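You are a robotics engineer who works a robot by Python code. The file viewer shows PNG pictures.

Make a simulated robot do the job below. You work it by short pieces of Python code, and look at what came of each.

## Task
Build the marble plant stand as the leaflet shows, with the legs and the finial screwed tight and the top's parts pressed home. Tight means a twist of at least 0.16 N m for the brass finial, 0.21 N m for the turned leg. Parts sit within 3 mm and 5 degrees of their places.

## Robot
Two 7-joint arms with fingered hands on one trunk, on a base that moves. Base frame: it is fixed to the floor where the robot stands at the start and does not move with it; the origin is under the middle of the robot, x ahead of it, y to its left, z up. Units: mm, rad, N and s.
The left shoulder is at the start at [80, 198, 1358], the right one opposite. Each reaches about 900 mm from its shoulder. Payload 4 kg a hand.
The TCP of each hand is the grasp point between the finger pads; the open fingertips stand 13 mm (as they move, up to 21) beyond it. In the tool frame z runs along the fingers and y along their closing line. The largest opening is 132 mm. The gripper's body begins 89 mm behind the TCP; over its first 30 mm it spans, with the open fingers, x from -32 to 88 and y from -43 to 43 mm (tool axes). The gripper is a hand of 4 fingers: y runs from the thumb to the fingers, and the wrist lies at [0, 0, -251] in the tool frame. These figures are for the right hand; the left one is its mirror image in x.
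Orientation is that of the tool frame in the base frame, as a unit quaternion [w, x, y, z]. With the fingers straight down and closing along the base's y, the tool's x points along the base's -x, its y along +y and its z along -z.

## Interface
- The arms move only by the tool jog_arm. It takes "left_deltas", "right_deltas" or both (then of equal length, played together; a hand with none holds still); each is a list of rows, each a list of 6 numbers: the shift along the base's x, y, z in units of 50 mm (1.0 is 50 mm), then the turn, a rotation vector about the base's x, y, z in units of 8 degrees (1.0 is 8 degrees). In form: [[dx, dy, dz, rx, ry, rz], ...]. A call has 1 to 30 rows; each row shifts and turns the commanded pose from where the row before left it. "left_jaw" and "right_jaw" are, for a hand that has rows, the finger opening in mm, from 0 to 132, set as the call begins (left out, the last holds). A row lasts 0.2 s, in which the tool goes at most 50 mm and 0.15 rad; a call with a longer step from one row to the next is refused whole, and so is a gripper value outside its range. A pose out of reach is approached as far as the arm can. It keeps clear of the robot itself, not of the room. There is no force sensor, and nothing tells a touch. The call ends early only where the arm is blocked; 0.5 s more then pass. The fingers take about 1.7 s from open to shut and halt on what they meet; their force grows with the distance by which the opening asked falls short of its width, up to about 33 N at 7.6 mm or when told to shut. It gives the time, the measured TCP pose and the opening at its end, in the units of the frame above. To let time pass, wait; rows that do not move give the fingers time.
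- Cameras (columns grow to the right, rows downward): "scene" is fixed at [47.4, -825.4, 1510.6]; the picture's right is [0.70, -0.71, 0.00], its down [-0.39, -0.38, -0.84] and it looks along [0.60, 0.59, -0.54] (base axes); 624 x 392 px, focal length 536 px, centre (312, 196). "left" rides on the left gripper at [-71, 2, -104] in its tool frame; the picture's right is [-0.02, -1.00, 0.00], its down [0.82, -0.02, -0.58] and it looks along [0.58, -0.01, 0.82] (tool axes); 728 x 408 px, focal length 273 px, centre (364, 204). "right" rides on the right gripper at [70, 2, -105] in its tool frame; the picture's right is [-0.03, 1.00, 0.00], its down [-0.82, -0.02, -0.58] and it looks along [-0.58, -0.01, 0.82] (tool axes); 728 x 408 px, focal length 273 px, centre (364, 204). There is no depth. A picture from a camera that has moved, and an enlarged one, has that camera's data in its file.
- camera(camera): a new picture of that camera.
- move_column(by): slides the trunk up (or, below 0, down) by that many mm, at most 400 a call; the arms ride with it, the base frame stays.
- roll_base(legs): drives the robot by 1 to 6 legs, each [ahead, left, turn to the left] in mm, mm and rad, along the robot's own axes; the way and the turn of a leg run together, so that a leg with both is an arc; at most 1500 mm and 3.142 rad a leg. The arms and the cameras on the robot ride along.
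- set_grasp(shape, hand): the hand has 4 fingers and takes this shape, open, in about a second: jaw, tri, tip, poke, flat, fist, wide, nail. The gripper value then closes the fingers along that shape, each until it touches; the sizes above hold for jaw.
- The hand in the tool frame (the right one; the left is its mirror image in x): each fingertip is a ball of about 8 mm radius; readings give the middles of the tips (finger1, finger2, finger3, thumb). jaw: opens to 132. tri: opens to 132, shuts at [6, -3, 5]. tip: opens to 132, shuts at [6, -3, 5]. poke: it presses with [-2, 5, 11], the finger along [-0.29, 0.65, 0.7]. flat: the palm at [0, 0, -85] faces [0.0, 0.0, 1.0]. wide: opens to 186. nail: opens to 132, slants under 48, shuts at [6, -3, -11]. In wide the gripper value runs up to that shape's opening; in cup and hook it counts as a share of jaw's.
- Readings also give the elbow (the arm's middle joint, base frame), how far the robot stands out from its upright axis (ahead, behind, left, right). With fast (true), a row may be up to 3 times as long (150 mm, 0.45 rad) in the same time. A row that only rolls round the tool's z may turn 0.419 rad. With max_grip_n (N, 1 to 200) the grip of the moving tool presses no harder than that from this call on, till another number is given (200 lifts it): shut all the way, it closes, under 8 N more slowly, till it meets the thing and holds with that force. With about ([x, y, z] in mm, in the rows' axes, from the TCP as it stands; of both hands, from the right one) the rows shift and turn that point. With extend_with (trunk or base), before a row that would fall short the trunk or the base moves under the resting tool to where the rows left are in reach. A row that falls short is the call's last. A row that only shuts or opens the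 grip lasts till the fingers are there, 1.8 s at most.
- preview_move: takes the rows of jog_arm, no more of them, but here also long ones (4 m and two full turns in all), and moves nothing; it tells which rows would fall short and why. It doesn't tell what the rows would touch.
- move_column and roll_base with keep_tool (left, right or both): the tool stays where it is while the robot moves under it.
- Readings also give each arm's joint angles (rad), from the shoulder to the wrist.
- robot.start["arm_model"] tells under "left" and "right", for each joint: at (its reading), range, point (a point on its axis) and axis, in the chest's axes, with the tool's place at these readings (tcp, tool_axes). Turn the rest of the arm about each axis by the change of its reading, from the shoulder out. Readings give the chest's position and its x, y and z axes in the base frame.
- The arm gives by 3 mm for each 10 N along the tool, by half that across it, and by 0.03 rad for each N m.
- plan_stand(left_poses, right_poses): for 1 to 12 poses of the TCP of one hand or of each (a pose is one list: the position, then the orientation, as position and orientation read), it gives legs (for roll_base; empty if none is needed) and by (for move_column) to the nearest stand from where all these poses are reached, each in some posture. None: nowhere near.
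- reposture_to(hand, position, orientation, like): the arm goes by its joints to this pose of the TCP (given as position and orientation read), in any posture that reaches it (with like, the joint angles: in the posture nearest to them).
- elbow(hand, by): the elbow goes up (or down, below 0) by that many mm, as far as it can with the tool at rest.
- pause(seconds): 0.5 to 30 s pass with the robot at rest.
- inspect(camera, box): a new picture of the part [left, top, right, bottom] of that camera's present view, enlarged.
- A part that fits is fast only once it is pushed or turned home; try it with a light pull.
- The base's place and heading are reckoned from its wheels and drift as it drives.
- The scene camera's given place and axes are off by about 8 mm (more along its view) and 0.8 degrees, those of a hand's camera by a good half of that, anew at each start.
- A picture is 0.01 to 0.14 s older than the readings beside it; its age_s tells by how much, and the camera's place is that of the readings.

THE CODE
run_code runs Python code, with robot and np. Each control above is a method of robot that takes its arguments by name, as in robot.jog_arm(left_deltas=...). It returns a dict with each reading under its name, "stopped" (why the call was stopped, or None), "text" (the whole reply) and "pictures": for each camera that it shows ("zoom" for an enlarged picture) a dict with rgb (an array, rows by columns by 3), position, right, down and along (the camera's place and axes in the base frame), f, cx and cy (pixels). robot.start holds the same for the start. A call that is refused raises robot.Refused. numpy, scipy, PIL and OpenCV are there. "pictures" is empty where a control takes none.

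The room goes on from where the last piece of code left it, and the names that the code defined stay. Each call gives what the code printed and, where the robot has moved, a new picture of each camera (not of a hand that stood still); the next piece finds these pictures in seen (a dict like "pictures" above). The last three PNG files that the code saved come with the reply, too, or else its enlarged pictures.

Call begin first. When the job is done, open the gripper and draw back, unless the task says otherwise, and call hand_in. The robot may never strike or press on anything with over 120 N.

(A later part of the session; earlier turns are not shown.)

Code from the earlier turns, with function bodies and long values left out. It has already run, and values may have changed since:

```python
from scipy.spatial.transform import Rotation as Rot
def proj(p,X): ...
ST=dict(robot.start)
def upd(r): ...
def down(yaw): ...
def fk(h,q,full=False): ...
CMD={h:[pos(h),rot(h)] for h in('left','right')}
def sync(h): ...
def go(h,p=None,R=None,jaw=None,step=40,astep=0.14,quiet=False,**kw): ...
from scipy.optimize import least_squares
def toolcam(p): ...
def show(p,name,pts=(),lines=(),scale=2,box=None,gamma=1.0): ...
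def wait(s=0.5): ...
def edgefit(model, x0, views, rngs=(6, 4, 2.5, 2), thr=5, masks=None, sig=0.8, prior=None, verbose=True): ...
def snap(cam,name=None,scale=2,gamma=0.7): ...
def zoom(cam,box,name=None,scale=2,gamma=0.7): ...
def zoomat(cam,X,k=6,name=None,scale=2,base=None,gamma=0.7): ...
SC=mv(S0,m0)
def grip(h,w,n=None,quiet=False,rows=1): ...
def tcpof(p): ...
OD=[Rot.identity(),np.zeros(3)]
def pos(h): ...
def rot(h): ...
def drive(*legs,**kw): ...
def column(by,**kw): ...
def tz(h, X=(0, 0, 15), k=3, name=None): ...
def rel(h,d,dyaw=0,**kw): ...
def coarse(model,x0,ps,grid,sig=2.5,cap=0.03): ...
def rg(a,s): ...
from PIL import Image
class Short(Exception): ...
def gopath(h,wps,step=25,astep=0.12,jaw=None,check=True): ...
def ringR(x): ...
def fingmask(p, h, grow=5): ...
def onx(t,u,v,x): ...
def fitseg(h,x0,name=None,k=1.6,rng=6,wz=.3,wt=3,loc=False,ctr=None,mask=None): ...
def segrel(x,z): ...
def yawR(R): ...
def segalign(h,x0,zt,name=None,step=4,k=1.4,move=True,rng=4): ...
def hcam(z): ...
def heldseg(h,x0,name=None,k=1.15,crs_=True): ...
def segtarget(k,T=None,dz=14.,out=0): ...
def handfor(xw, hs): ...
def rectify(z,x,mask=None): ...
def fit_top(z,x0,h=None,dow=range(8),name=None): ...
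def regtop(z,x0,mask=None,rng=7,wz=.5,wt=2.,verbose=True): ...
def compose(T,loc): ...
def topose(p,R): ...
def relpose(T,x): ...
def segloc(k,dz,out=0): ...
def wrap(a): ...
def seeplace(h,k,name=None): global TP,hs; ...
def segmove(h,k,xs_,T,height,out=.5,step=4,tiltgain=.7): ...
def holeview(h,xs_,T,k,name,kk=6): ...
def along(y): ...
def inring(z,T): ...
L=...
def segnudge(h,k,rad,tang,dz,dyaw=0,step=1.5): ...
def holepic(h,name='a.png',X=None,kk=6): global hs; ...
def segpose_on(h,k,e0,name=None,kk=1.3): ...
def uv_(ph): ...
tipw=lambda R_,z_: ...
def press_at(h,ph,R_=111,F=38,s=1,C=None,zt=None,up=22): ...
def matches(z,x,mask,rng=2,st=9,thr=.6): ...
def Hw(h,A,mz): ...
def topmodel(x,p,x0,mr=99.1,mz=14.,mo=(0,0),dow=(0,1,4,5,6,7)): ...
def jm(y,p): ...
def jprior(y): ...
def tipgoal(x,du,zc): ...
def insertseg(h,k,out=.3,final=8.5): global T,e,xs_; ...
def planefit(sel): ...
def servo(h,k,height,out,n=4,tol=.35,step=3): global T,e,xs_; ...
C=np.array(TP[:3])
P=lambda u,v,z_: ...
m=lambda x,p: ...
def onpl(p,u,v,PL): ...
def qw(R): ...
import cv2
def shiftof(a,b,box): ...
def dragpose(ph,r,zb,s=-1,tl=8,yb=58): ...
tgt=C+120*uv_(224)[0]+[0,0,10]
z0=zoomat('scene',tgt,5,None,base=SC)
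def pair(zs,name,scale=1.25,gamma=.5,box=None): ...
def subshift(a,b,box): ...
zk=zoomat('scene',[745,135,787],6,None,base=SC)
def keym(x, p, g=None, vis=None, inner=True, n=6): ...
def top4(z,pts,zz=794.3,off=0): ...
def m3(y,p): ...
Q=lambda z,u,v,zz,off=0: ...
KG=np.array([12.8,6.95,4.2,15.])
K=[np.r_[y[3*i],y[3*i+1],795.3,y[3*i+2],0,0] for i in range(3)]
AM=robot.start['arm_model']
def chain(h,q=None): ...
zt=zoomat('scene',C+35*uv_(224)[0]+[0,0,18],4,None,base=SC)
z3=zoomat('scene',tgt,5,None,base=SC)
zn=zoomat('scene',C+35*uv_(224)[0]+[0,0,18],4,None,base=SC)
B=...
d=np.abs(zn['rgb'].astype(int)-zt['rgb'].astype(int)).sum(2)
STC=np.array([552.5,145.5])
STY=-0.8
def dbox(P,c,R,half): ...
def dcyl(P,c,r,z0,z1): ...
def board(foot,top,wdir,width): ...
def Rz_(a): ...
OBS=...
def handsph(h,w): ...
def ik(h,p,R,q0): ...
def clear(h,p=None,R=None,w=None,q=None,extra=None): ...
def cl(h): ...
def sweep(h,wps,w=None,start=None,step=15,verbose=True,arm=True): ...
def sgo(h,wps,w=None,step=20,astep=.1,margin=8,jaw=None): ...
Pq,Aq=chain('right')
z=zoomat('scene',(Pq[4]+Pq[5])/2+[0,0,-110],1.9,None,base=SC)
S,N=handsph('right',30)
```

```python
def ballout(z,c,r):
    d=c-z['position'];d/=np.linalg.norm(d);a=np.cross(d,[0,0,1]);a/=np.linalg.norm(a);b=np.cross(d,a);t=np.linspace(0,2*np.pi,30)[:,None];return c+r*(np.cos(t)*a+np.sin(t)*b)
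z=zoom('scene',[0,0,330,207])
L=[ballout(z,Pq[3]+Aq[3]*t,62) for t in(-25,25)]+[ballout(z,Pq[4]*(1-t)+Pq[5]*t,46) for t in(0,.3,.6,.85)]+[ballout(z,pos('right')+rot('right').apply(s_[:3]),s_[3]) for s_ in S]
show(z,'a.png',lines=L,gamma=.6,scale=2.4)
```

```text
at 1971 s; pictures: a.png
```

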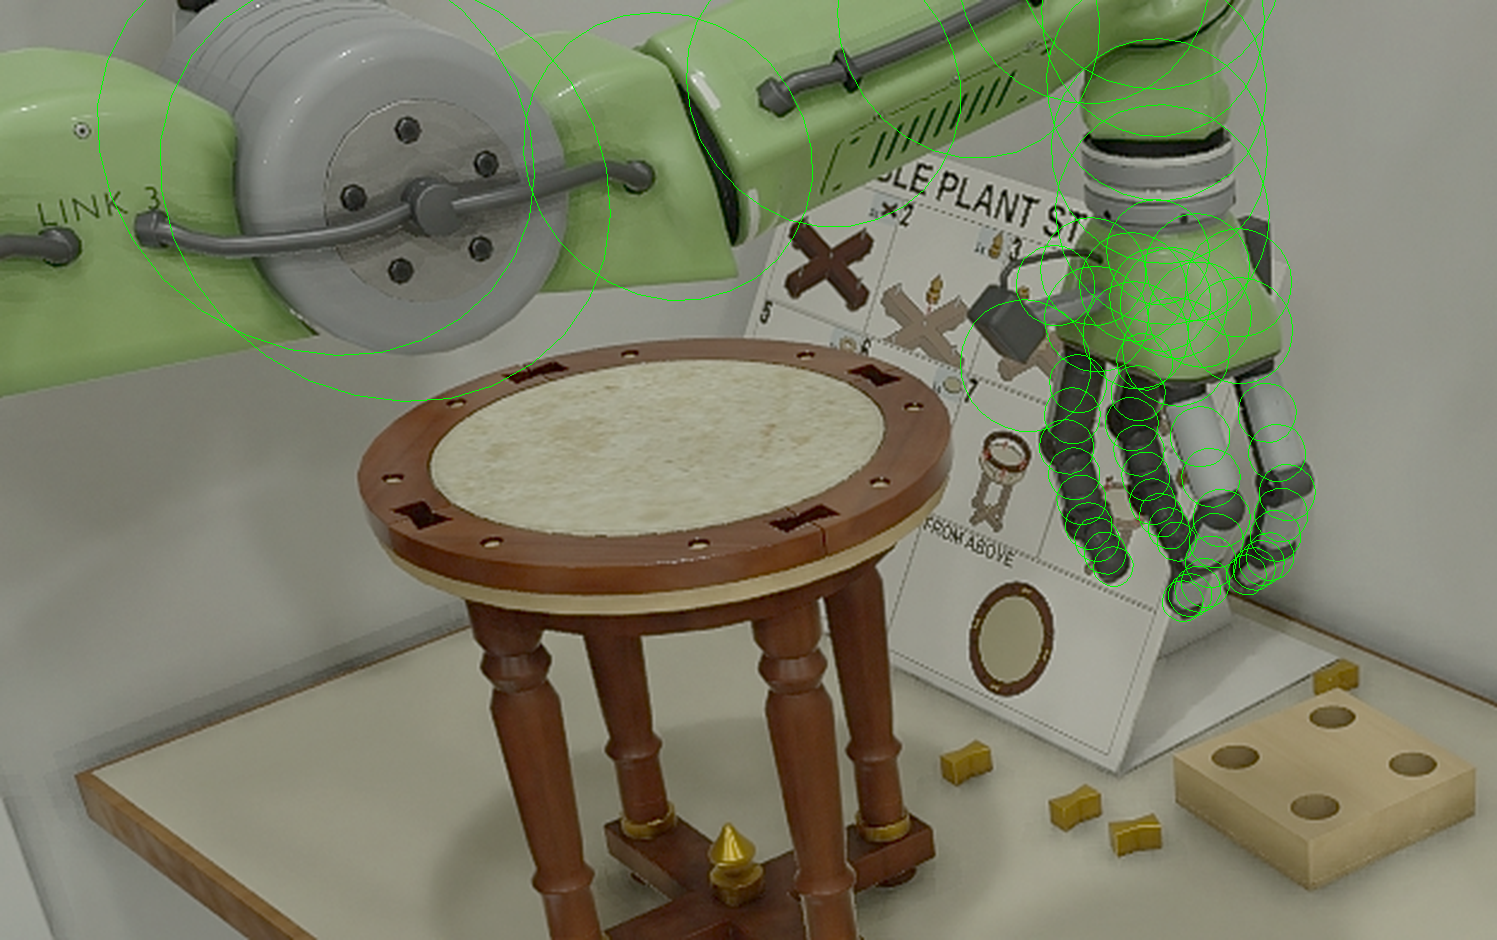

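```python
def keygrasp(h,x,flip,beta=0,alpha=0,depth=2.3):
    # near (camera side) finger pair pinches the waist; beta>0 leans the wrist toward the camera side, alpha>0 toward world +y
    sx=1 if h=='right' else -1;yaw=x[3]+(180 if flip else 0)
    R=Rot.from_euler('x',-alpha,degrees=True)*down(yaw)*Rot.from_euler('y',-sx*beta,degrees=True)
    return np.array(x[:3])-[0,0,depth]-R.apply([sx*18,0,5]),R
p_,R_=keygrasp('right',K[1],1,10);print(p_,p_+R_.apply([0,0,-251]),p_+R_.apply([70,0,-105]))
def atbase(bx,by,dz,fn):
    old=ST['chest position'];c=OD[0].inv().apply(np.array([bx+3,by,1433+dz])-OD[1]);ST['chest position']=c
    try: return fn()
    finally: ST['chest position']=old
def evalpose(h,p_,R_,w=16):
    c=OD[0].apply(ST['chest position'])+OD[1];best=None
    sh=c+[80,-198 if h=='right' else 198,0];W=p_+R_.apply([0,0,-251]);j1=-np.arctan2(W[1]-sh[1],W[0]-sh[0])
    for j7 in(-1.5,1.5):
        q,er=ik(h,p_,R_,np.array([j1,.3,.6,.6,2.4,1.9,j7]));q,er=ik(h,p_,R_,q)
        if best is None or er<best[1]-.2: best=(q,er)
    o=clear(h,p_,R_,w,best[0]);return round(best[1],1),sorted([(v[0],k_,v[1]) for k_,v in o.items()])[:3],best[0].round(2)
for ki,fl,be in[(2,1,8),(1,1,12)]:
    p_,R_=keygrasp('right',K[ki],fl,be)
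    for bx,by,dz in[(275,-20,-20),(275,-60,-70),(275,-100,-110),(275,-130,-160)]:
        print(ki,bx,by,dz,atbase(bx,by,dz,lambda:evalpose('right',p_,R_)))
```

```text
[733.43 120.42 801.05] [ 777.01  119.49 1048.24] [820.58 118.55 892.3 ]
2 275 -20 -20 (np.float64(0.0), [(18.1, 'top', 'forearm'), (20.3, 'block', 'finger'), (35.7, 'leaf1', 'finger')], array([-0.59,  0.47,  0.31,  0.52,  2.77,  1.63, -1.09]))
2 275 -60 -70 (np.float64(0.0), [(20.3, 'block', 'finger'), (21.4, 'top', 'forearm'), (35.7, 'leaf1', 'finger')], array([-0.66,  0.49,  0.38,  0.54,  2.71,  1.78, -1.07]))
2 275 -100 -110 (np.float64(0.0), [(20.3, 'block', 'finger'), (27.5, 'top', 'forearm'), (35.7, 'leaf1', 'finger')], array([-0.71,  0.59,  0.37,  0.5 ,  2.68,  1.85, -1.04]))
2 275 -130 -160 (np.float64(0.0), [(20.3, 'block', 'finger'), (32.1, 'top', 'forearm'), (35.7, 'leaf1', 'finger')], array([-0.75,  0.66,  0.4 ,  0.49,  2.63,  1.97, -1.05]))
1 275 -20 -20 (np.float64(6.8), [(9.1, 'leaf1', 'cam'), (16.5, 'top', 'forearm'), (18.5, 'cross', 'finger')], array([-0.66,  0.98, -0.21,  0.33,  2.85,  1.48, -1.36]))
1 275 -60 -70 (np.float64(3.4), [(9.1, 'leaf1', 'cam'), (14.4, 'top', 'forearm'), (18.5, 'cross', 'finger')], array([-0.71,  1.06, -0.2 ,  0.33,  2.81,  1.59, -1.34]))
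1 275 -100 -110 (np.float64(8.1), [(9.1, 'leaf1', 'cam'), (14.6, 'top', 'forearm'), (18.5, 'cross', 'finger')], array([-0.76,  1.14, -0.21,  0.33,  2.79,  1.66, -1.31]))
1 275 -130 -160 (np.float64(8.6), [(9.1, 'leaf1', 'cam'), (14.3, 'top', 'forearm'), (18.5, 'cross', 'finger')], array([-0.8 ,  1.22, -0.21,  0.33,  2.75,  1.76, -1.31]))
at 1971 s; pictures: none, as the robot has not moved
```

```python
def basepos(): 
    b=ST['robot x, y, heading'];return OD[0].apply([b[0],b[1],0])+OD[1],np.degrees(b[2]+OD[0].as_rotvec()[2])
print(basepos())
drive([0,-243,0]);print(basepos());cl('left');cl('right')
b=basepos()[0]
sgo('right',[((600,-320,1040),down(60)),((540,-300,1030),down(157))],step=25,astep=.14,jaw=18)
sgo('left',[((500,290,1110),down(70)),((390,400,1090),down(20)),((330,420,1075),down(0))],step=25,astep=.14)
```

```text
(array([ 36.32, 142.93,   0.  ]), np.float64(0.5268510613585135))
None [42.8, -109.6, -0.014] [44.5, -105.6, 1433.6] [687.0, 275.0, 377.0, 289.0]
(array([  38.2 , -102.47,    0.  ]), np.float64(0.12578060476693712))
left clear [(45.5, 'top', 'finger'), (99.4, 'legs', 'finger'), (286.4, 'lwall', 'cam'), (292.5, 'cross', 'finger')]
right clear [(185.4, 'swbox', 'finger'), (244.1, 'mblock', 'finger'), (262.2, 'leaf2', 'finger'), (287.0, 'top', 'finger')]
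sweep [(175.5, 'swbox', 'finger', [540.0, -300.0, 1030.0]), (214.4, 'mblock', 'finger', [540.0, -300.0, 1030.0]), (251.4, 'top', 'finger', [540.0, -300.0, 1030.0])] ikerr 0.0
every row is in reach
right pos [ 540.72 -297.36 1033.6 ] err [0.72 2.64 3.6 ] rerr [ 0.11 -0.02  0.03] w 18.1 q [ 0.01 -0.33  1.63  0.52  2.31  2.3  -2.01]
right clear [(179.1, 'swbox', 'finger'), (218.7, 'mblock', 'finger'), (251.2, 'top', 'finger'), (254.7, 'legs', 'finger')]
sweep [(37.1, 'top', 'finger', [490.0, 300.0, 1108.0]), (78.4, 'lwall', 'finger', [330.0, 420.0, 1075.0]), (87.9, 'legs', 'finger', [511.0, 264.0, 1112.0])] ikerr 92.3
left hand would fall short: row 11, 12, 13, 14 (row 11: joint 3, 7 at its end (1 is at the shoulder); short by 21.0 mm and 0.122 rad; another posture of the arm reaches the last pose; with extend_with the robot looks for a place from which the rows are in reach)
Traceback (most recent call last):
  File "code294", line 7, in <module>
    sgo('left',[((500,290,1110),down(70)),((390,400,1090),down(20)),((330,420,1075),down(0))],step=25,astep=.14)
    ~~~^^^^^^^^^^^^^^^^^^^^^^^^^^^^^^^^^^^^^^^^^^^^^^^^^^^^^^^^^^^^^^^^^^^^^^^^^^^^^^^^^^^^^^^^^^^^^^^^^^^^^^^^^
  File "code291", line 68, in sgo
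    gopath(h,wps,step=step,astep=astep,jaw=jaw);cl(h)
    ~~~~~~^^^^^^^^^^^^^^^^^^^^^^^^^^^^^^^^^^^^^
  File "code146", line 12, in gopath
    if check and not pvpath(h,wps): raise Short()
                                    ^^^^^^^^^^^^^
Short
at 1979 s; pictures: scene, right, left
```

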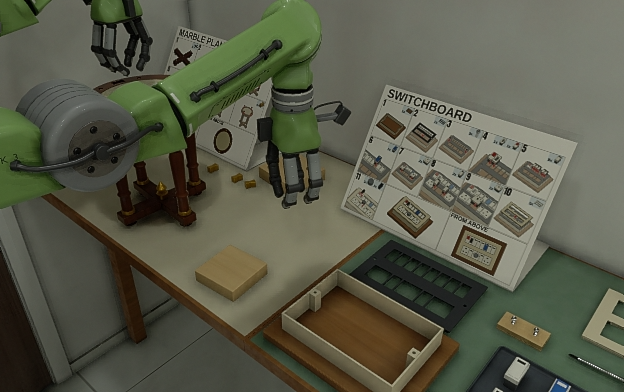

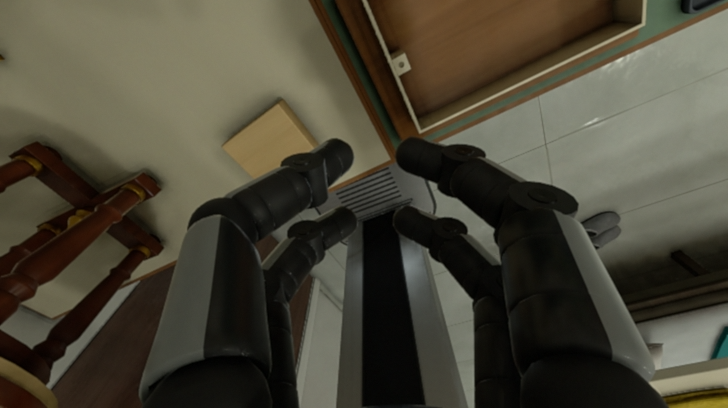

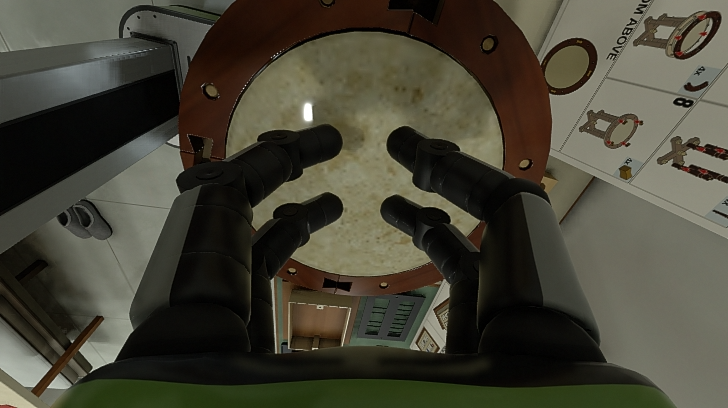

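```python
sgo('left',[((500,290,1110),down(130)),((390,400,1090),down(160)),((330,425,1075),down(180))],step=25,astep=.14)
drive([235,0,0]);print(basepos());cl('left');cl('right')
print(atbase(*basepos()[0][:2],-110,lambda:(sorted([(v[0],k_,v[1]) for k_,v in clear('left',pos('left')-[0,0,110],rot('left'),20,np.array(ST['left_joint angles'])).items()])[:3],sorted([(v[0],k_,v[1]) for k_,v in clear('right',pos('right')-[0,0,110],rot('right'),20,np.array(ST['right_joint angles'])).items()])[:3])))
```

```text
sweep [(37.5, 'top', 'finger', [500.0, 290.0, 1110.0]), (73.4, 'lwall', 'finger', [330.0, 425.0, 1075.0]), (86.8, 'legs', 'finger', [505.0, 277.0, 1111.0])] ikerr 0.0
every row is in reach
left pos [ 327.86  426.99 1072.1 ] err [-2.14  1.99 -2.9 ] rerr [-0.23 -0.    0.13] w 20.0 q [ 0.99 -0.41  1.52  0.92  1.94  2.76 -0.62]
left clear [(71.1, 'lwall', 'finger'), (178.6, 'top', 'finger'), (227.8, 'legs', 'finger'), (333.9, 'cross', 'finger')]
None [270.5, -104.0, -0.012] [274.7, -106.5, 1416.0] [594.0, 275.0, 584.0, 275.0]
(array([265.77, -93.18,   0.  ]), np.float64(0.24037216379310178))
left clear [(81.0, 'lwall', 'finger'), (100.0, 'top', 'elbow'), (124.2, 'legs', 'finger'), (278.1, 'cross', 'finger')]
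right clear [(155.2, 'leaf2', 'finger'), (180.2, 'wall', 'cam'), (195.0, 'swbox', 'finger'), (286.7, 'top', 'elbow')]
([(7.1, 'top', 'elbow'), (55.7, 'legs', 'elbow'), (81.0, 'lwall', 'finger')], [(102.1, 'leaf2', 'finger'), (103.9, 'swbox', 'finger'), (180.2, 'wall', 'cam')])
at 1985 s; pictures: scene, right, left
```

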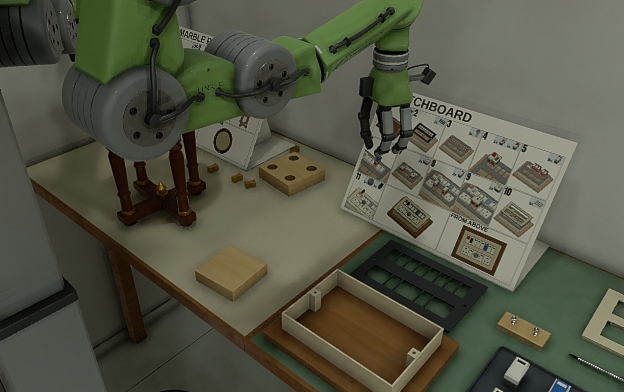

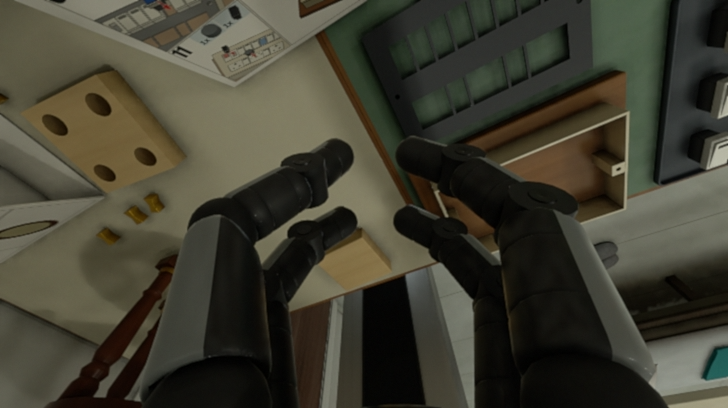

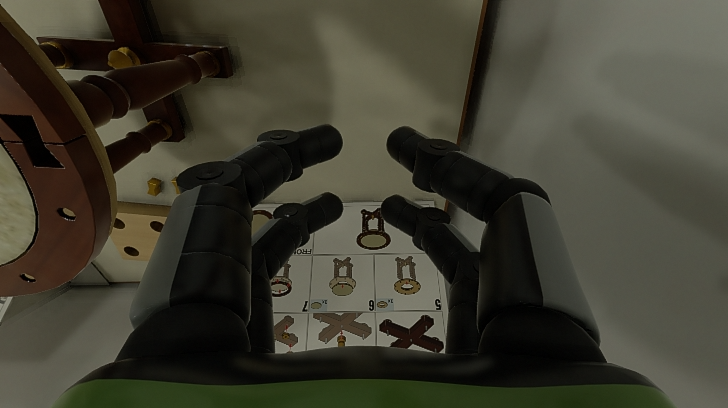

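```python
sgo('left',[((470,450,1060),down(180)),((370,445,1045),down(180))],step=25)
def ifcol(dz):
    for h in('left','right'):
        old=ST['chest position'];ST['chest position']=np.array(old)+[0,0,dz]
        try: print(h,sorted([(v[0],k_,v[1]) for k_,v in clear(h,pos(h)+[0,0,dz],rot(h),None,np.array(ST[h+'_joint angles'])).items()])[:3])
        finally: ST['chest position']=old
print(ST['chest position']);dz=1323-ST['chest position'][2];ifcol(dz)
```

```text
sweep [(54.9, 'lwall', 'finger', [470.0, 450.0, 1060.0]), (95.8, 'top', 'elbow', [427.0, 448.0, 1054.0]), (126.3, 'legs', 'finger', [550.0, 431.0, 1071.0])] ikerr 0.0
every row is in reach
left pos [ 368.    443.14 1044.  ] err [-2.   -1.86 -1.  ] rerr [-0.11 -0.    0.01] w 20.0 q [ 1.51 -0.68  1.57  1.08  2.08  2.6  -1.  ]
left clear [(56.9, 'lwall', 'finger'), (96.4, 'top', 'elbow'), (141.9, 'legs', 'elbow'), (298.8, 'cross', 'finger')]
[274.0, -107.1, 1418.8]
left [(10.8, 'top', 'elbow'), (50.1, 'legs', 'elbow'), (56.9, 'lwall', 'finger')]
right [(108.9, 'leaf2', 'finger'), (114.2, 'swbox', 'finger'), (180.1, 'wall', 'cam')]
at 1988 s; pictures: scene, left
```

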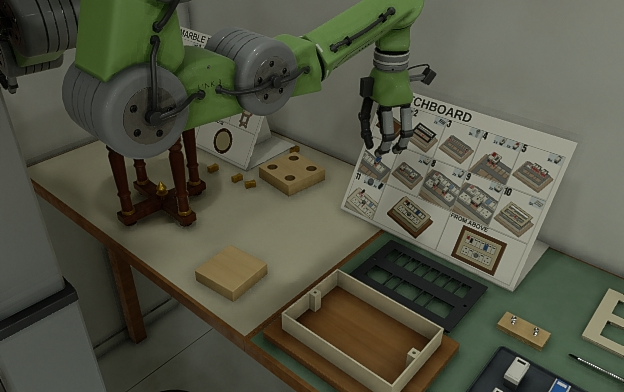

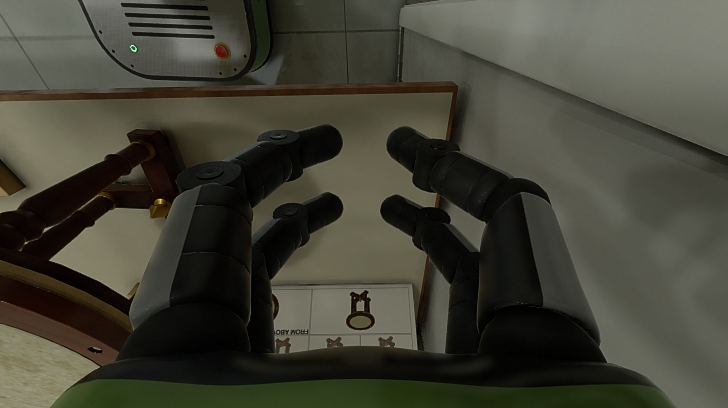

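```python
print(ST['left_elbow'])
r=upd(robot.elbow(hand='left',by=80));print(r['text'][-300:]);wait(.5);print(ST['left_elbow'],ST['left_joint angles'],ST['chest position'])
for h in('left','right'): sync(h)
ifcol(1323-ST['chest position'][2]);ifcol(1355-ST['chest position'][2])
p_,R_=keygrasp('right',K[2],1,8);b=basepos()[0]
for dz in(-60,-80,-100): print(dz,atbase(b[0],b[1],dz,lambda:evalpose('right',p_,R_)))
```

```text
[357.9, 133.9, 1211.6]
]
right_elbow: [465.6, -308.1, 1255.3]
trunk travel left (down, up): [-829.0, 11.0]
robot x, y, heading: [270.6, -104.0, -0.012]
stands out: [594.0, 275.0, 602.0, 275.0]
chest position: [275.2, -107.3, 1423.5]
chest axes: [[0.9999, -0.0129, -0.0011], [0.0129, 0.9999, -0.0006], [0.0011, 0.0006, 1.0]]
[356.6, 132.7, 1214.1] [1.51, -0.684, 1.571, 1.07, 2.105, 2.566, -0.979] [275.3, -107.2, 1423.4]
left [(10.2, 'top', 'elbow'), (49.9, 'legs', 'elbow'), (56.8, 'lwall', 'finger')]
right [(106.6, 'leaf2', 'finger'), (111.0, 'swbox', 'finger'), (180.0, 'wall', 'cam')]
left [(37.0, 'top', 'elbow'), (56.8, 'lwall', 'finger'), (80.1, 'legs', 'elbow')]
right [(122.0, 'leaf2', 'finger'), (135.5, 'swbox', 'finger'), (180.0, 'wall', 'cam')]
-60 (np.float64(0.0), [(20.3, 'block', 'finger'), (30.1, 'top', 'forearm'), (35.7, 'leaf1', 'finger')], array([-0.7 ,  0.85,  0.03,  0.37,  2.81,  1.56, -0.96]))
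-80 (np.float64(0.0), [(20.3, 'block', 'finger'), (27.1, 'top', 'forearm'), (35.7, 'leaf1', 'finger')], array([-0.7 ,  0.72,  0.2 ,  0.43,  2.76,  1.69, -1.  ]))
-100 (np.float64(0.0), [(20.3, 'block', 'finger'), (25.5, 'top', 'forearm'), (35.7, 'leaf1', 'finger')], array([-0.7 ,  0.65,  0.3 ,  0.47,  2.71,  1.79, -1.04]))
at 1989 s; pictures: scene
```

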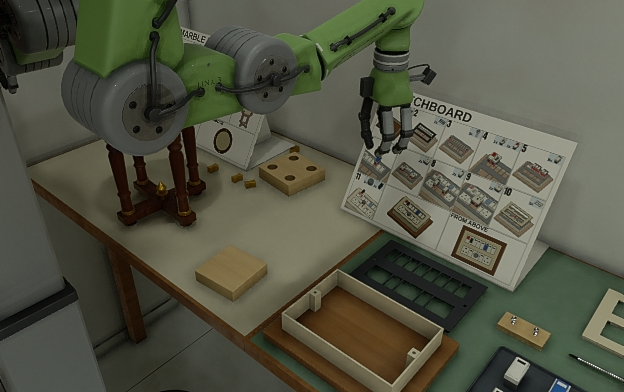

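```python
column(-63);cl('left');cl('right')
p_,R_=keygrasp('right',K[2],1,8)
sgo('right',[((750,-120,930),R_),(p_+[0,-45,70],R_)],step=25,margin=20);wait(.6)
z=zoomat('right',K[2][:3]+[0,15,-5],3);show(z,'a.png',gamma=.6,lines=sum([keym(K[i],z) for i in(1,2)],[]))
```

```text
None [274.3, -107.2, 1359.4]
left clear [(42.6, 'top', 'elbow'), (56.6, 'lwall', 'finger'), (85.9, 'legs', 'elbow'), (254.2, 'cross', 'finger')]
right clear [(123.3, 'leaf2', 'finger'), (139.8, 'swbox', 'finger'), (178.9, 'wall', 'cam'), (246.1, 'mblock', 'finger')]
sweep [(52.3, 'block', 'finger', [740.0, 37.0, 870.0]), (65.4, 'top', 'flange', [740.0, 37.0, 870.0]), (68.7, 'legs', 'finger', [740.0, 37.0, 870.0])] ikerr 0.0
every row is in reach
right pos [738.93  36.8  875.3 ] err [-0.85  0.27  4.84] rerr [-0.28  0.03 -0.02] w 18.1 q [-0.64  0.32  0.79  0.48  2.57  2.05 -1.21]
right clear [(56.7, 'block', 'finger'), (64.0, 'top', 'palm'), (67.8, 'legs', 'finger'), (89.1, 'cross', 'finger')]
at 1996 s; pictures: scene, right, left, a.png
```

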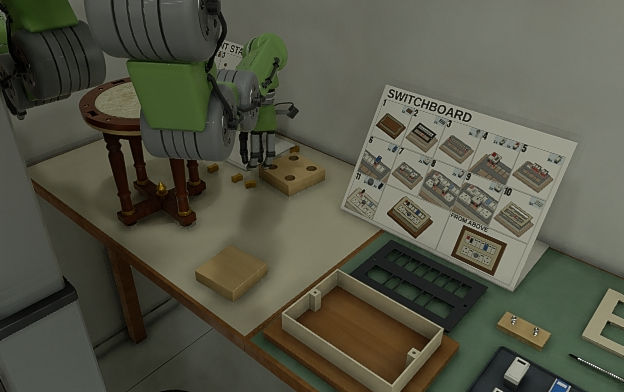

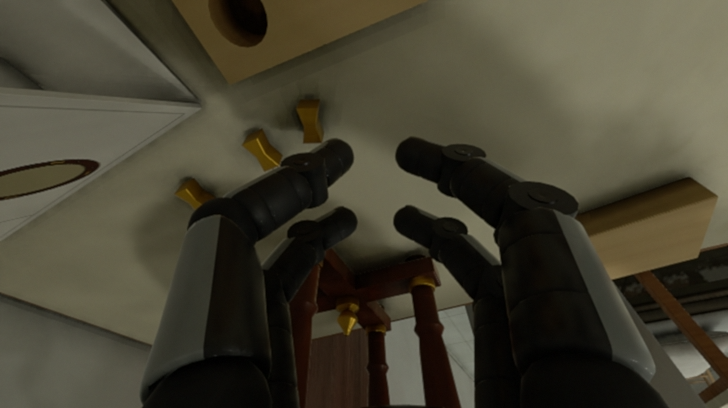

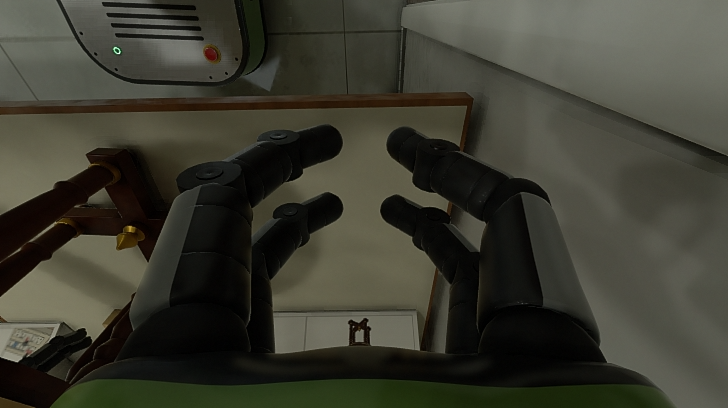

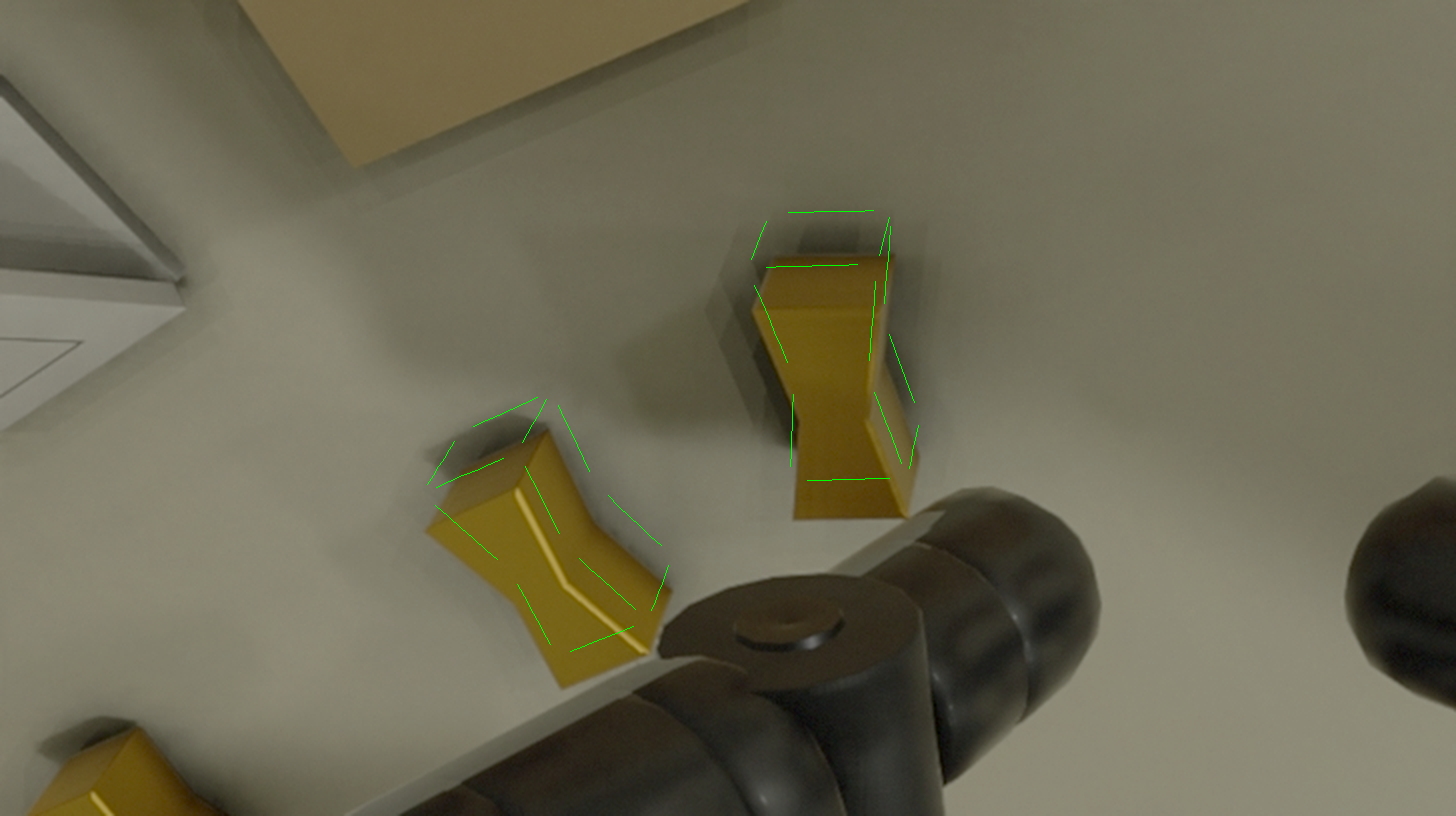

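```python
def fitkey(z,x0,h=None,crs=6,wz=1.,wt=3.,name=None,g=None,rngs=(6,4,3,2)):
    x0=np.array(x0,float);mk=None if h is None else [fingmask(z,h,2)];m=lambda x,p:keym(x,p,g,vis=x0)
    x=coarse(m,x0,[z],{0:rg(crs,1),1:rg(crs,1),3:rg(4,4)},sig=2) if crs else x0
    x0_=x.copy();m=lambda x,p:keym(x,p,g,vis=x0_,n=10)
    x=edgefit(m,x,[z],rngs=rngs,thr=1.0,masks=mk,prior=lambda x:np.r_[(x[2]-x0[2])*wz,(x[4:6]-x0[4:6])*wt])
    if name: show(z,name,lines=m(x,z),gamma=.6)
    return x
a=fitkey(z,K[2],'right',7,wz=4);b_=fitkey(z,K[1],'right',7,wz=4)
print(a-K[2],b_-K[1])
show(z,'a.png',gamma=.6,lines=keym(a,z)+keym(b_,z))
```

```text
fit [751.65  76.55 796.96 -23.37   1.3    0.05] n 115 med 0.23
fit [744.83 125.91 790.91  -0.83   1.47   0.09] n 95 med 0.24
[-3.9   1.71  1.66 -0.39  1.3   0.05] [-5.46  5.85 -4.39  0.41  1.47  0.09]
at 1996 s; pictures: a.png
```

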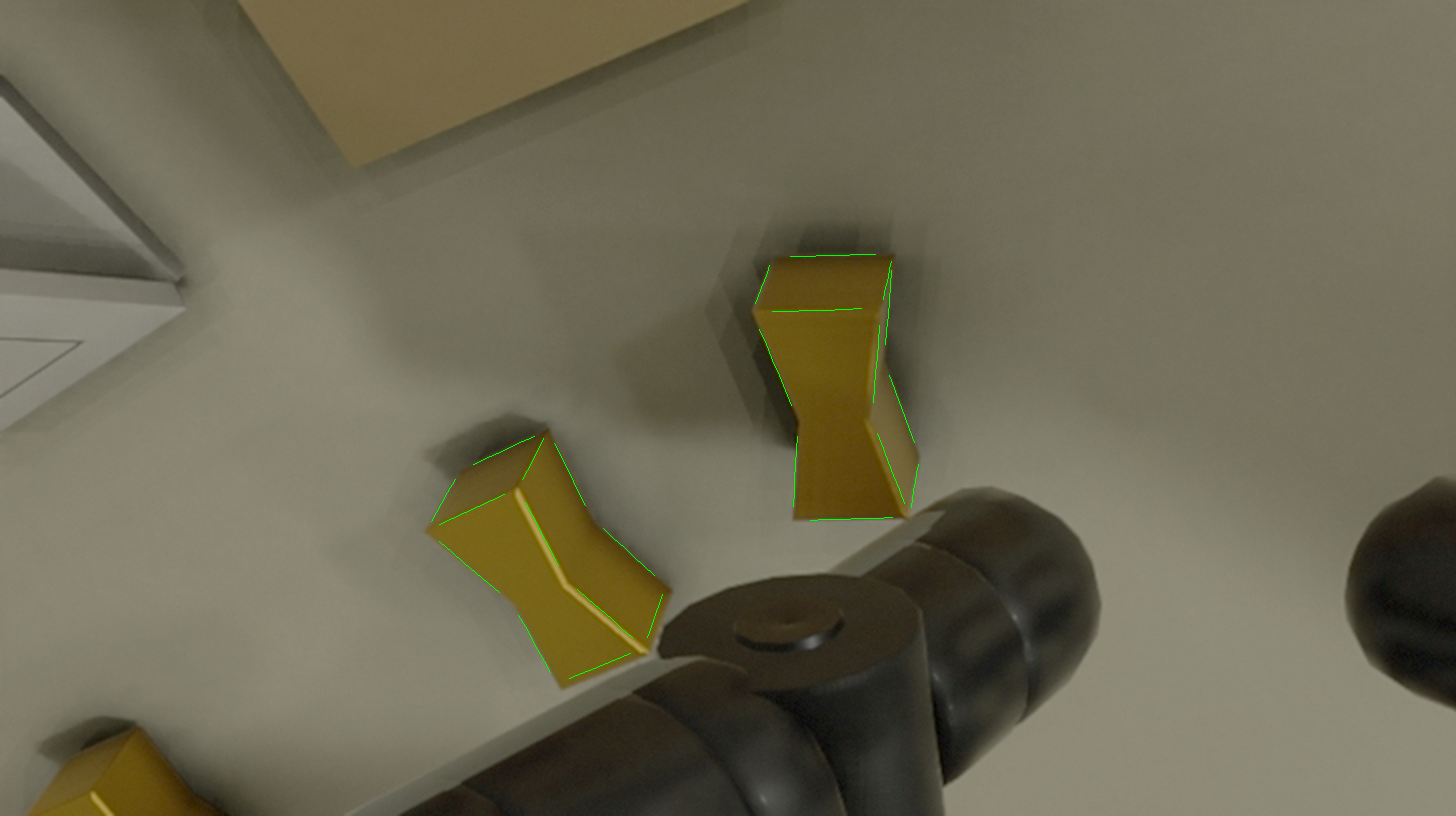

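```python
def fitkey(z,x0,h=None,crs=6,free=(0,1,3),name=None,g=None,rngs=(6,4,3,2),inner=False,verbose=True):
    x0=np.array(x0,float);free=list(free);mk=None if h is None else [fingmask(z,h,2)]
    x=coarse(lambda x,p:keym(x,p,g,vis=x0),x0,[z],{0:rg(crs,1),1:rg(crs,1),3:rg(4,4)},sig=2) if crs else x0
    xv=x.copy()
    def full(y): a=xv.copy();a[free]=y;return a
    x=full(edgefit(lambda y,p:keym(full(y),p,g,vis=xv,n=10,inner=inner),xv[free],[z],rngs=rngs,thr=1.0,masks=mk,verbose=verbose))
    if name: show(z,name,lines=keym(x,z,g),gamma=.6)
    return x
a=fitkey(z,K[2],'right',7);b_=fitkey(z,K[1],'right',7);print(a-K[2],b_-K[1])
def m2(y,p): return sum([keym(np.r_[y[3*i],y[3*i+1],780.3+y[9],y[3*i+2],0,0],p,y[6:10],(a,b_)[i],inner=False,n=10) for i in range(2)],[])
y=edgefit(m2,np.r_[a[[0,1,3]],b_[[0,1,3]],KG],[z],rngs=(3,2,2),thr=1,masks=[fingmask(z,'right',2)])
def shiftOD(d):
    OD[1]=OD[1]-np.array([d[0],d[1],0])
    for h in('left','right'): sync(h)
shiftOD((a-K[2]+b_-K[1])/2)
p_,R_=keygrasp('right',K[2],1,8)
sgo('right',[(p_+[0,-8,45],R_),(p_+[0,0,24],R_)],step=10,margin=12);wait(.6)
z=zoomat('right',K[2][:3]+[0,0,-5],4);a=fitkey(z,K[2],'right',3,name='a.png');print(a-K[2])
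```

```text
fit [751.06  77.38 -23.02] n 75 med 0.26
fit [746.22 123.23  -2.11] n 50 med 0.4
[-4.49  2.54  0.   -0.04  0.    0.  ] [-4.07  3.17  0.   -0.88  0.    0.  ]
fit [750.84  77.55 -23.14 745.82 123.5   -0.39  13.1    7.     4.04  14.33] n 129 med 0.22
sweep [(26.2, 'block', 'finger', [740.0, 82.0, 824.0]), (33.7, 'top', 'forearm', [740.0, 82.0, 824.0]), (38.4, 'cross', 'finger', [740.0, 82.0, 824.0])] ikerr 0.0
every row is in reach
right pos [740.82  82.71 823.3 ] err [ 1.04  1.19 -1.16] rerr [0.2  0.05 0.06] w 18.1 q [-0.71  0.61  0.41  0.39  2.72  1.77 -1.02]
right clear [(25.1, 'block', 'finger'), (33.1, 'top', 'forearm'), (38.6, 'cross', 'finger'), (43.8, 'leaf1', 'finger')]
fit [755.68  73.11 -23.49] n 82 med 0.32
[ 0.12 -1.74  0.   -0.51  0.    0.  ]
at 1999 s; pictures: scene, right, a.png
```

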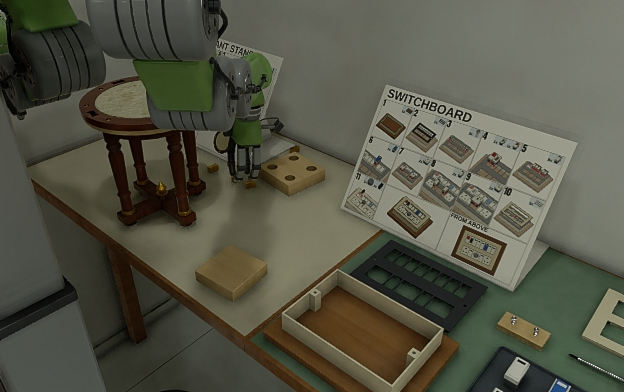

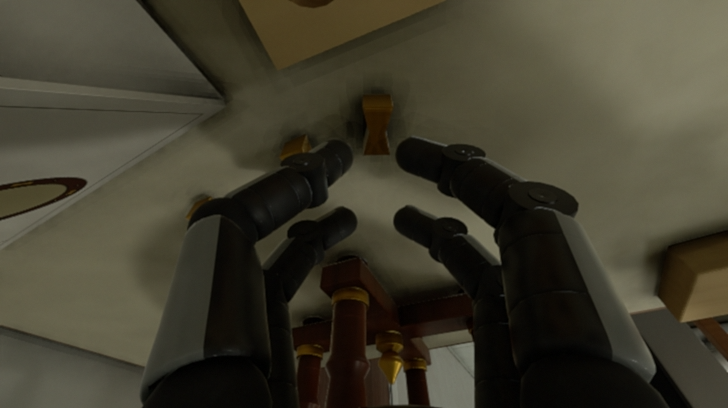

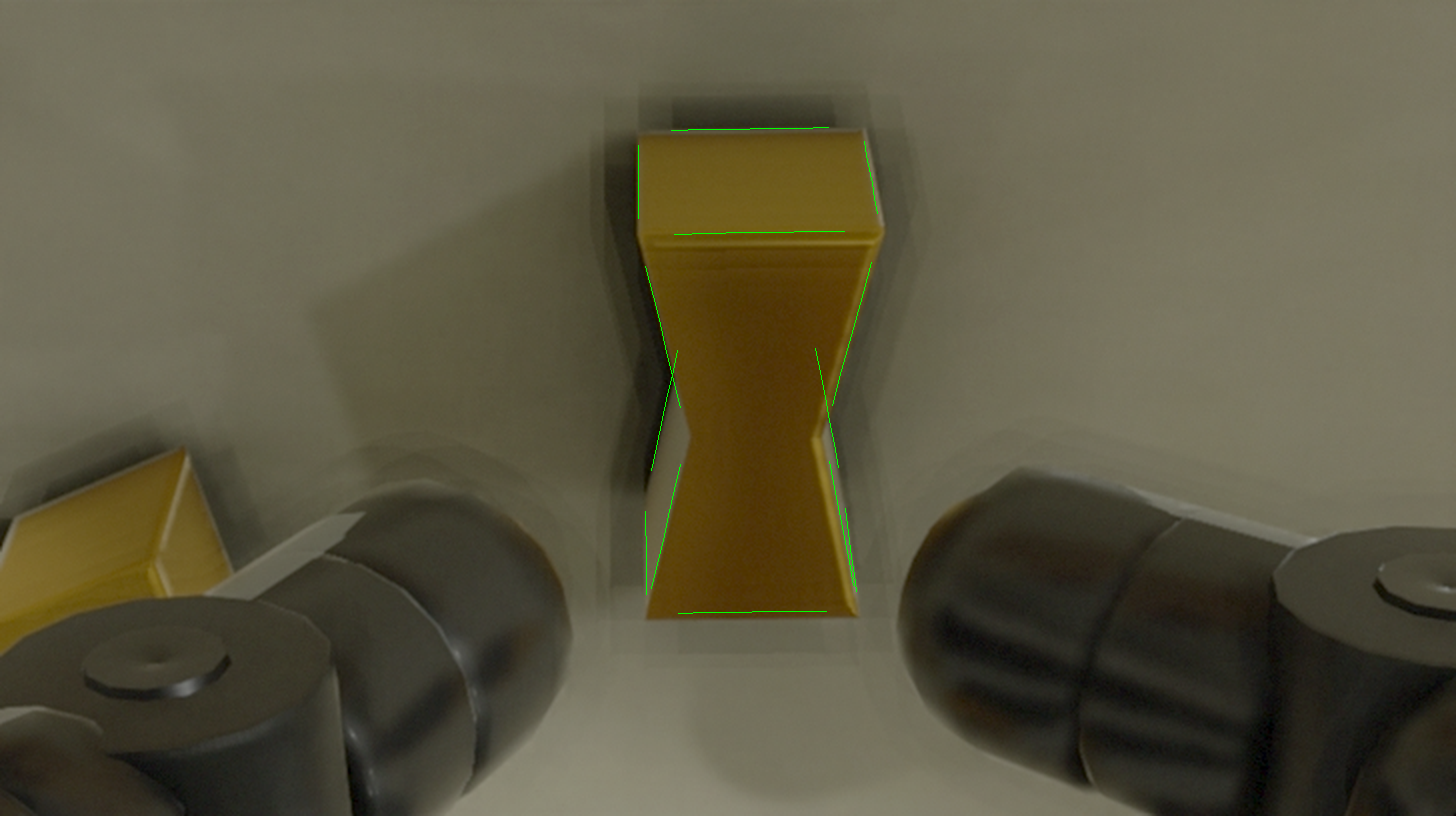

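```python
y=edgefit(lambda y,p:keym(np.r_[y[0],y[1],780.3+y[6],y[2],0,0],p,y[3:7],a,n=14),np.r_[a[[0,1,3]],13,7,4,14.5],[z],rngs=(4,3,2),thr=1)
z6=zoomat('scene',K[2][:3]+[0,0,-5],6,None,base=SC)
KG=np.array([13,7,4,14.5])
for k_ in K: k_[2]=780.3+KG[3]
def keyalign(h,x0,flip,beta,up,alpha=0,name=None,move=True,crs=2,step=3,depth=2.0):
    z=zoomat(h,np.array(x0[:3])+[0,0,-5],4);x=fitkey(z,x0,h,crs,name=name,verbose=False);tp,tR=tcpof(z)
    p_,R_=keygrasp(h,x,flip,beta,alpha,depth);dR=R_*tR.inv()
    print('key',x[:4].round(2),'in tool',tR.inv().apply(x[:3]-tp).round(2),'rot err',np.degrees(dR.as_rotvec()).round(2))
    if move:
        go(h,CMD[h][0]+p_+[0,0,up]-tp,Rot.from_rotvec(dR.as_rotvec()*.8)*CMD[h][1],step=step,quiet=True);wait(.6)
    return x
a[2]=780.3+KG[3]
a=keyalign('right',a,1,8,11);a=keyalign('right',a,1,8,3);a=keyalign('right',a,1,8,0,name='a.png',move=False);cl('right')
z6=zoomat('scene',K[2][:3]+[0,0,-5],6,None,base=SC);show(z6,'b.png',gamma=.6)
```

```text
fit [755.42  73.17 -23.78  13.06   7.09   4.01  15.01] n 177 med 0.22
key [755.17  73.34 794.8  -23.69] in tool [21.67  1.71 25.16] rot err [-0.31 -0.1  -0.7 ]
key [755.33  73.48 794.8  -24.01] in tool [19.22 -1.12 13.44] rot err [-0.31 -0.14 -0.64]
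key [755.43  73.1  794.8  -23.74] in tool [17.84 -0.21  6.43] rot err [0.2  0.22 0.15]
right clear [(19.3, 'block', 'finger'), (29.7, 'top', 'forearm'), (36.4, 'leaf1', 'finger'), (38.4, 'cross', 'finger')]
at 2002 s; pictures: scene, right, a.png, b.png
```

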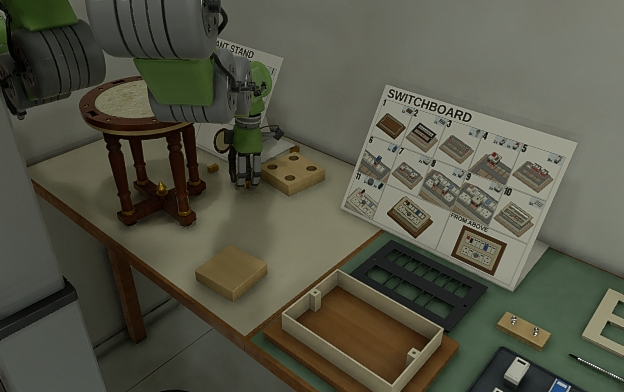

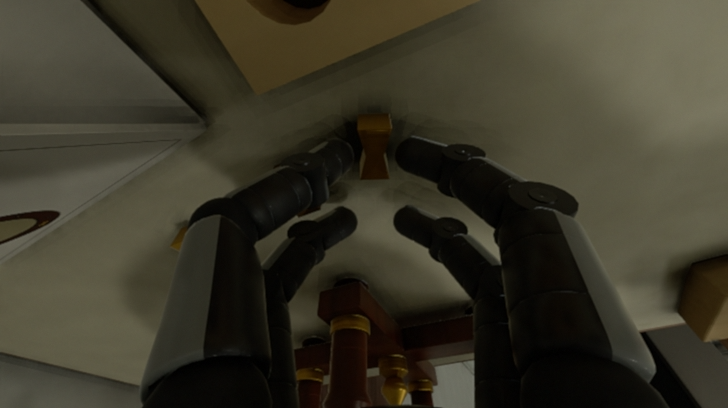

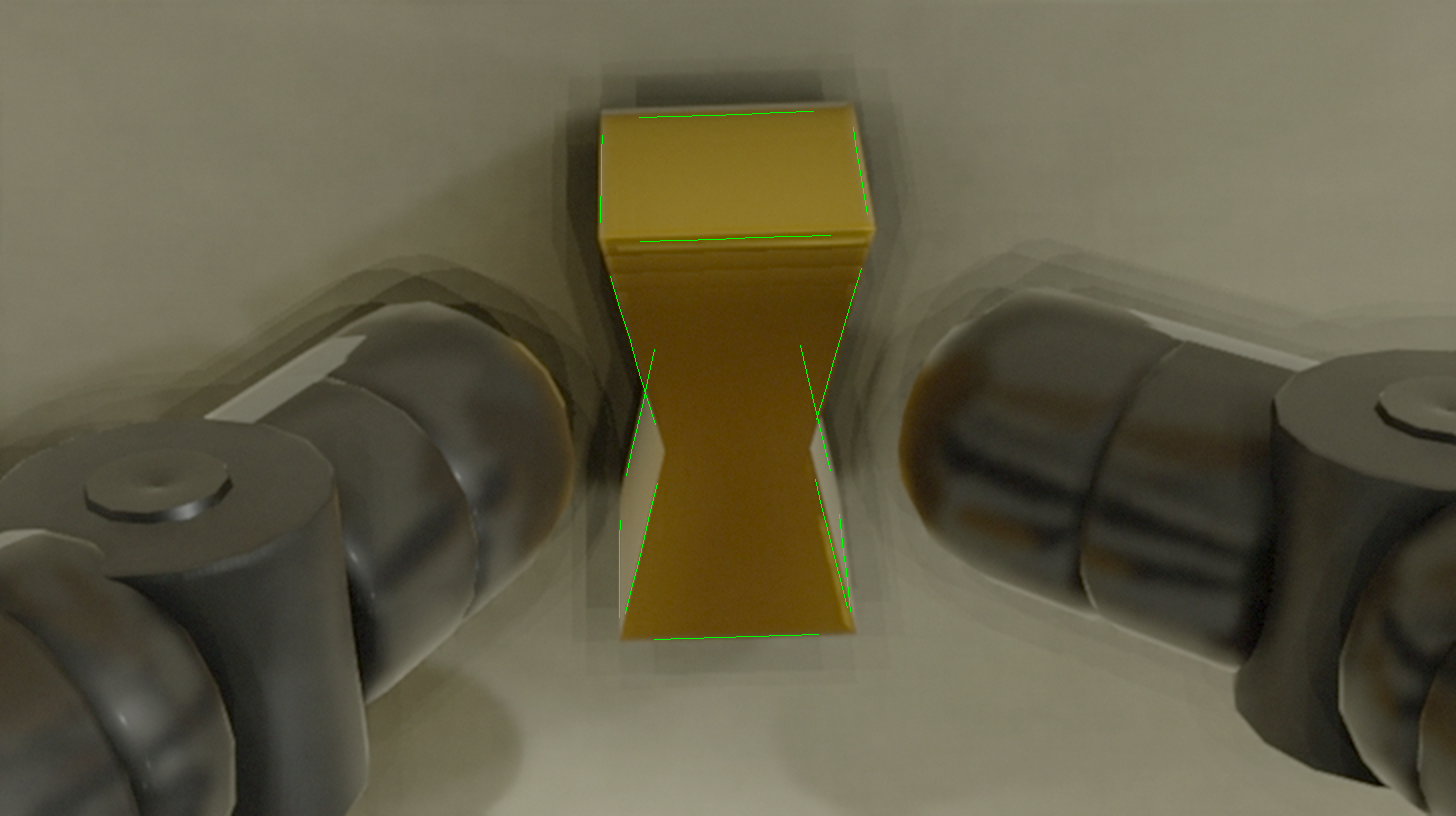

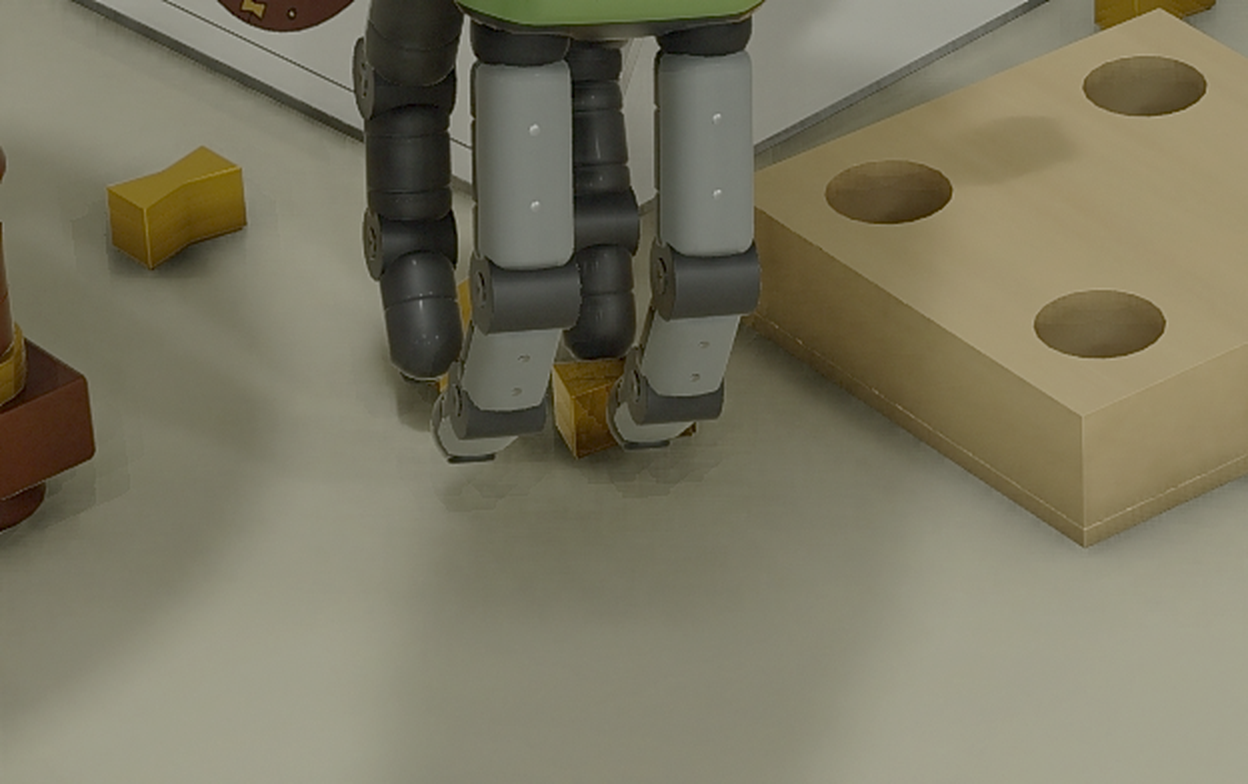

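```python
KG=np.array([13,7,4,15.])
for k_ in K: k_[2]=795.3
a[2]=795.3
a=keyalign('right',a,1,8,0,depth=2.4,step=1.5);a=keyalign('right',a,1,8,0,move=False,depth=2.4)
def keyintool(h,x,z):
    tp,tR=tcpof(z);Rr=(tR*down(0).inv()).inv();return topose(Rr.apply(np.array(x[:3])-tp),Rr.as_matrix()@ringR(x))
z=snap('right');hk=keyintool('right',a,z);print(hk)
grip('right',0,n=6);wait(1.5);print(ST['right_fingertips'],ST['right_width'])
def heldkey(h,x0,name=None,free=(0,1,2,3,4,5),crs=0):
    z,t=tz(h,[18 if h=='right' else -18,0,8],5);q=hcam(z);x0=np.array(x0,float)
    mk=np.ones(z['rgb'].shape[:2],np.uint8);tcam=toolcam(z)
    for f in ST[h+'_fingertips']:
        for t_ in(0,.5,1):
            X=np.array(f)+t_*np.array([0,np.sign(f[1])*16,-10]);uv=proj(tcam,X);cv2.circle(mk,(int(uv[0]),int(uv[1])),int(8.6*tcam['f']/((X-tcam['position'])@tcam['along'])),0,-1)
    free=list(free)
    if crs: x0=coarse(lambda x,p:keym(x,p,vis=x0),x0,[q],{0:rg(crs,.5),1:rg(crs,.5)},sig=2)
    def full(y): a=x0.copy();a[free]=y;return a
    x=full(edgefit(lambda y,p:keym(full(y),p,vis=x0,n=14),x0[free],[q],rngs=(8,5,3,2),thr=1.0,masks=[mk],verbose=False))
    if name: show(q,name,lines=keym(x,q),gamma=.55)
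    return x,z
h1,z=heldkey('right',hk,'a.png',free=(0,1,3),crs=2);print(h1)
rel('right',[0,0,8],step=2,quiet=True);wait(1);print(ST['right_fingertips'])
h2,z=heldkey('right',h1,'b.png');print(h2)
```

```text
key [755.92  72.88 795.3  -23.58] in tool [18.3  -0.21  5.86] rot err [0.2  0.22 0.31]
key [756.02  72.48 795.3  -23.61] in tool [17.74  0.12  2.77] rot err [0.15 0.19 0.32]
[ -17.74    0.12   -2.77 -179.67   -0.06    7.77]
right w 3.4 [[17.9, 11.8, 5.0], [-18.9, 8.3, 5.2], [-18.0, -5.4, 5.4], [18.9, -12.0, 5.5]]
[[18.0, 9.9, 5.3], [-18.0, 6.7, 5.3], [-18.1, -4.3, 4.8], [19.3, -9.8, 5.5]] 2.6
[ -17.64    0.12   -2.77 -179.76   -0.06    7.77]
[[18.0, 9.9, 5.3], [-18.0, 6.7, 5.3], [-18.1, -4.3, 4.8], [19.3, -9.8, 5.5]]
[ -18.06    0.15   -1.66 -180.06   -0.13    7.89]
at 2008 s; pictures: scene, right, a.png, b.png
```

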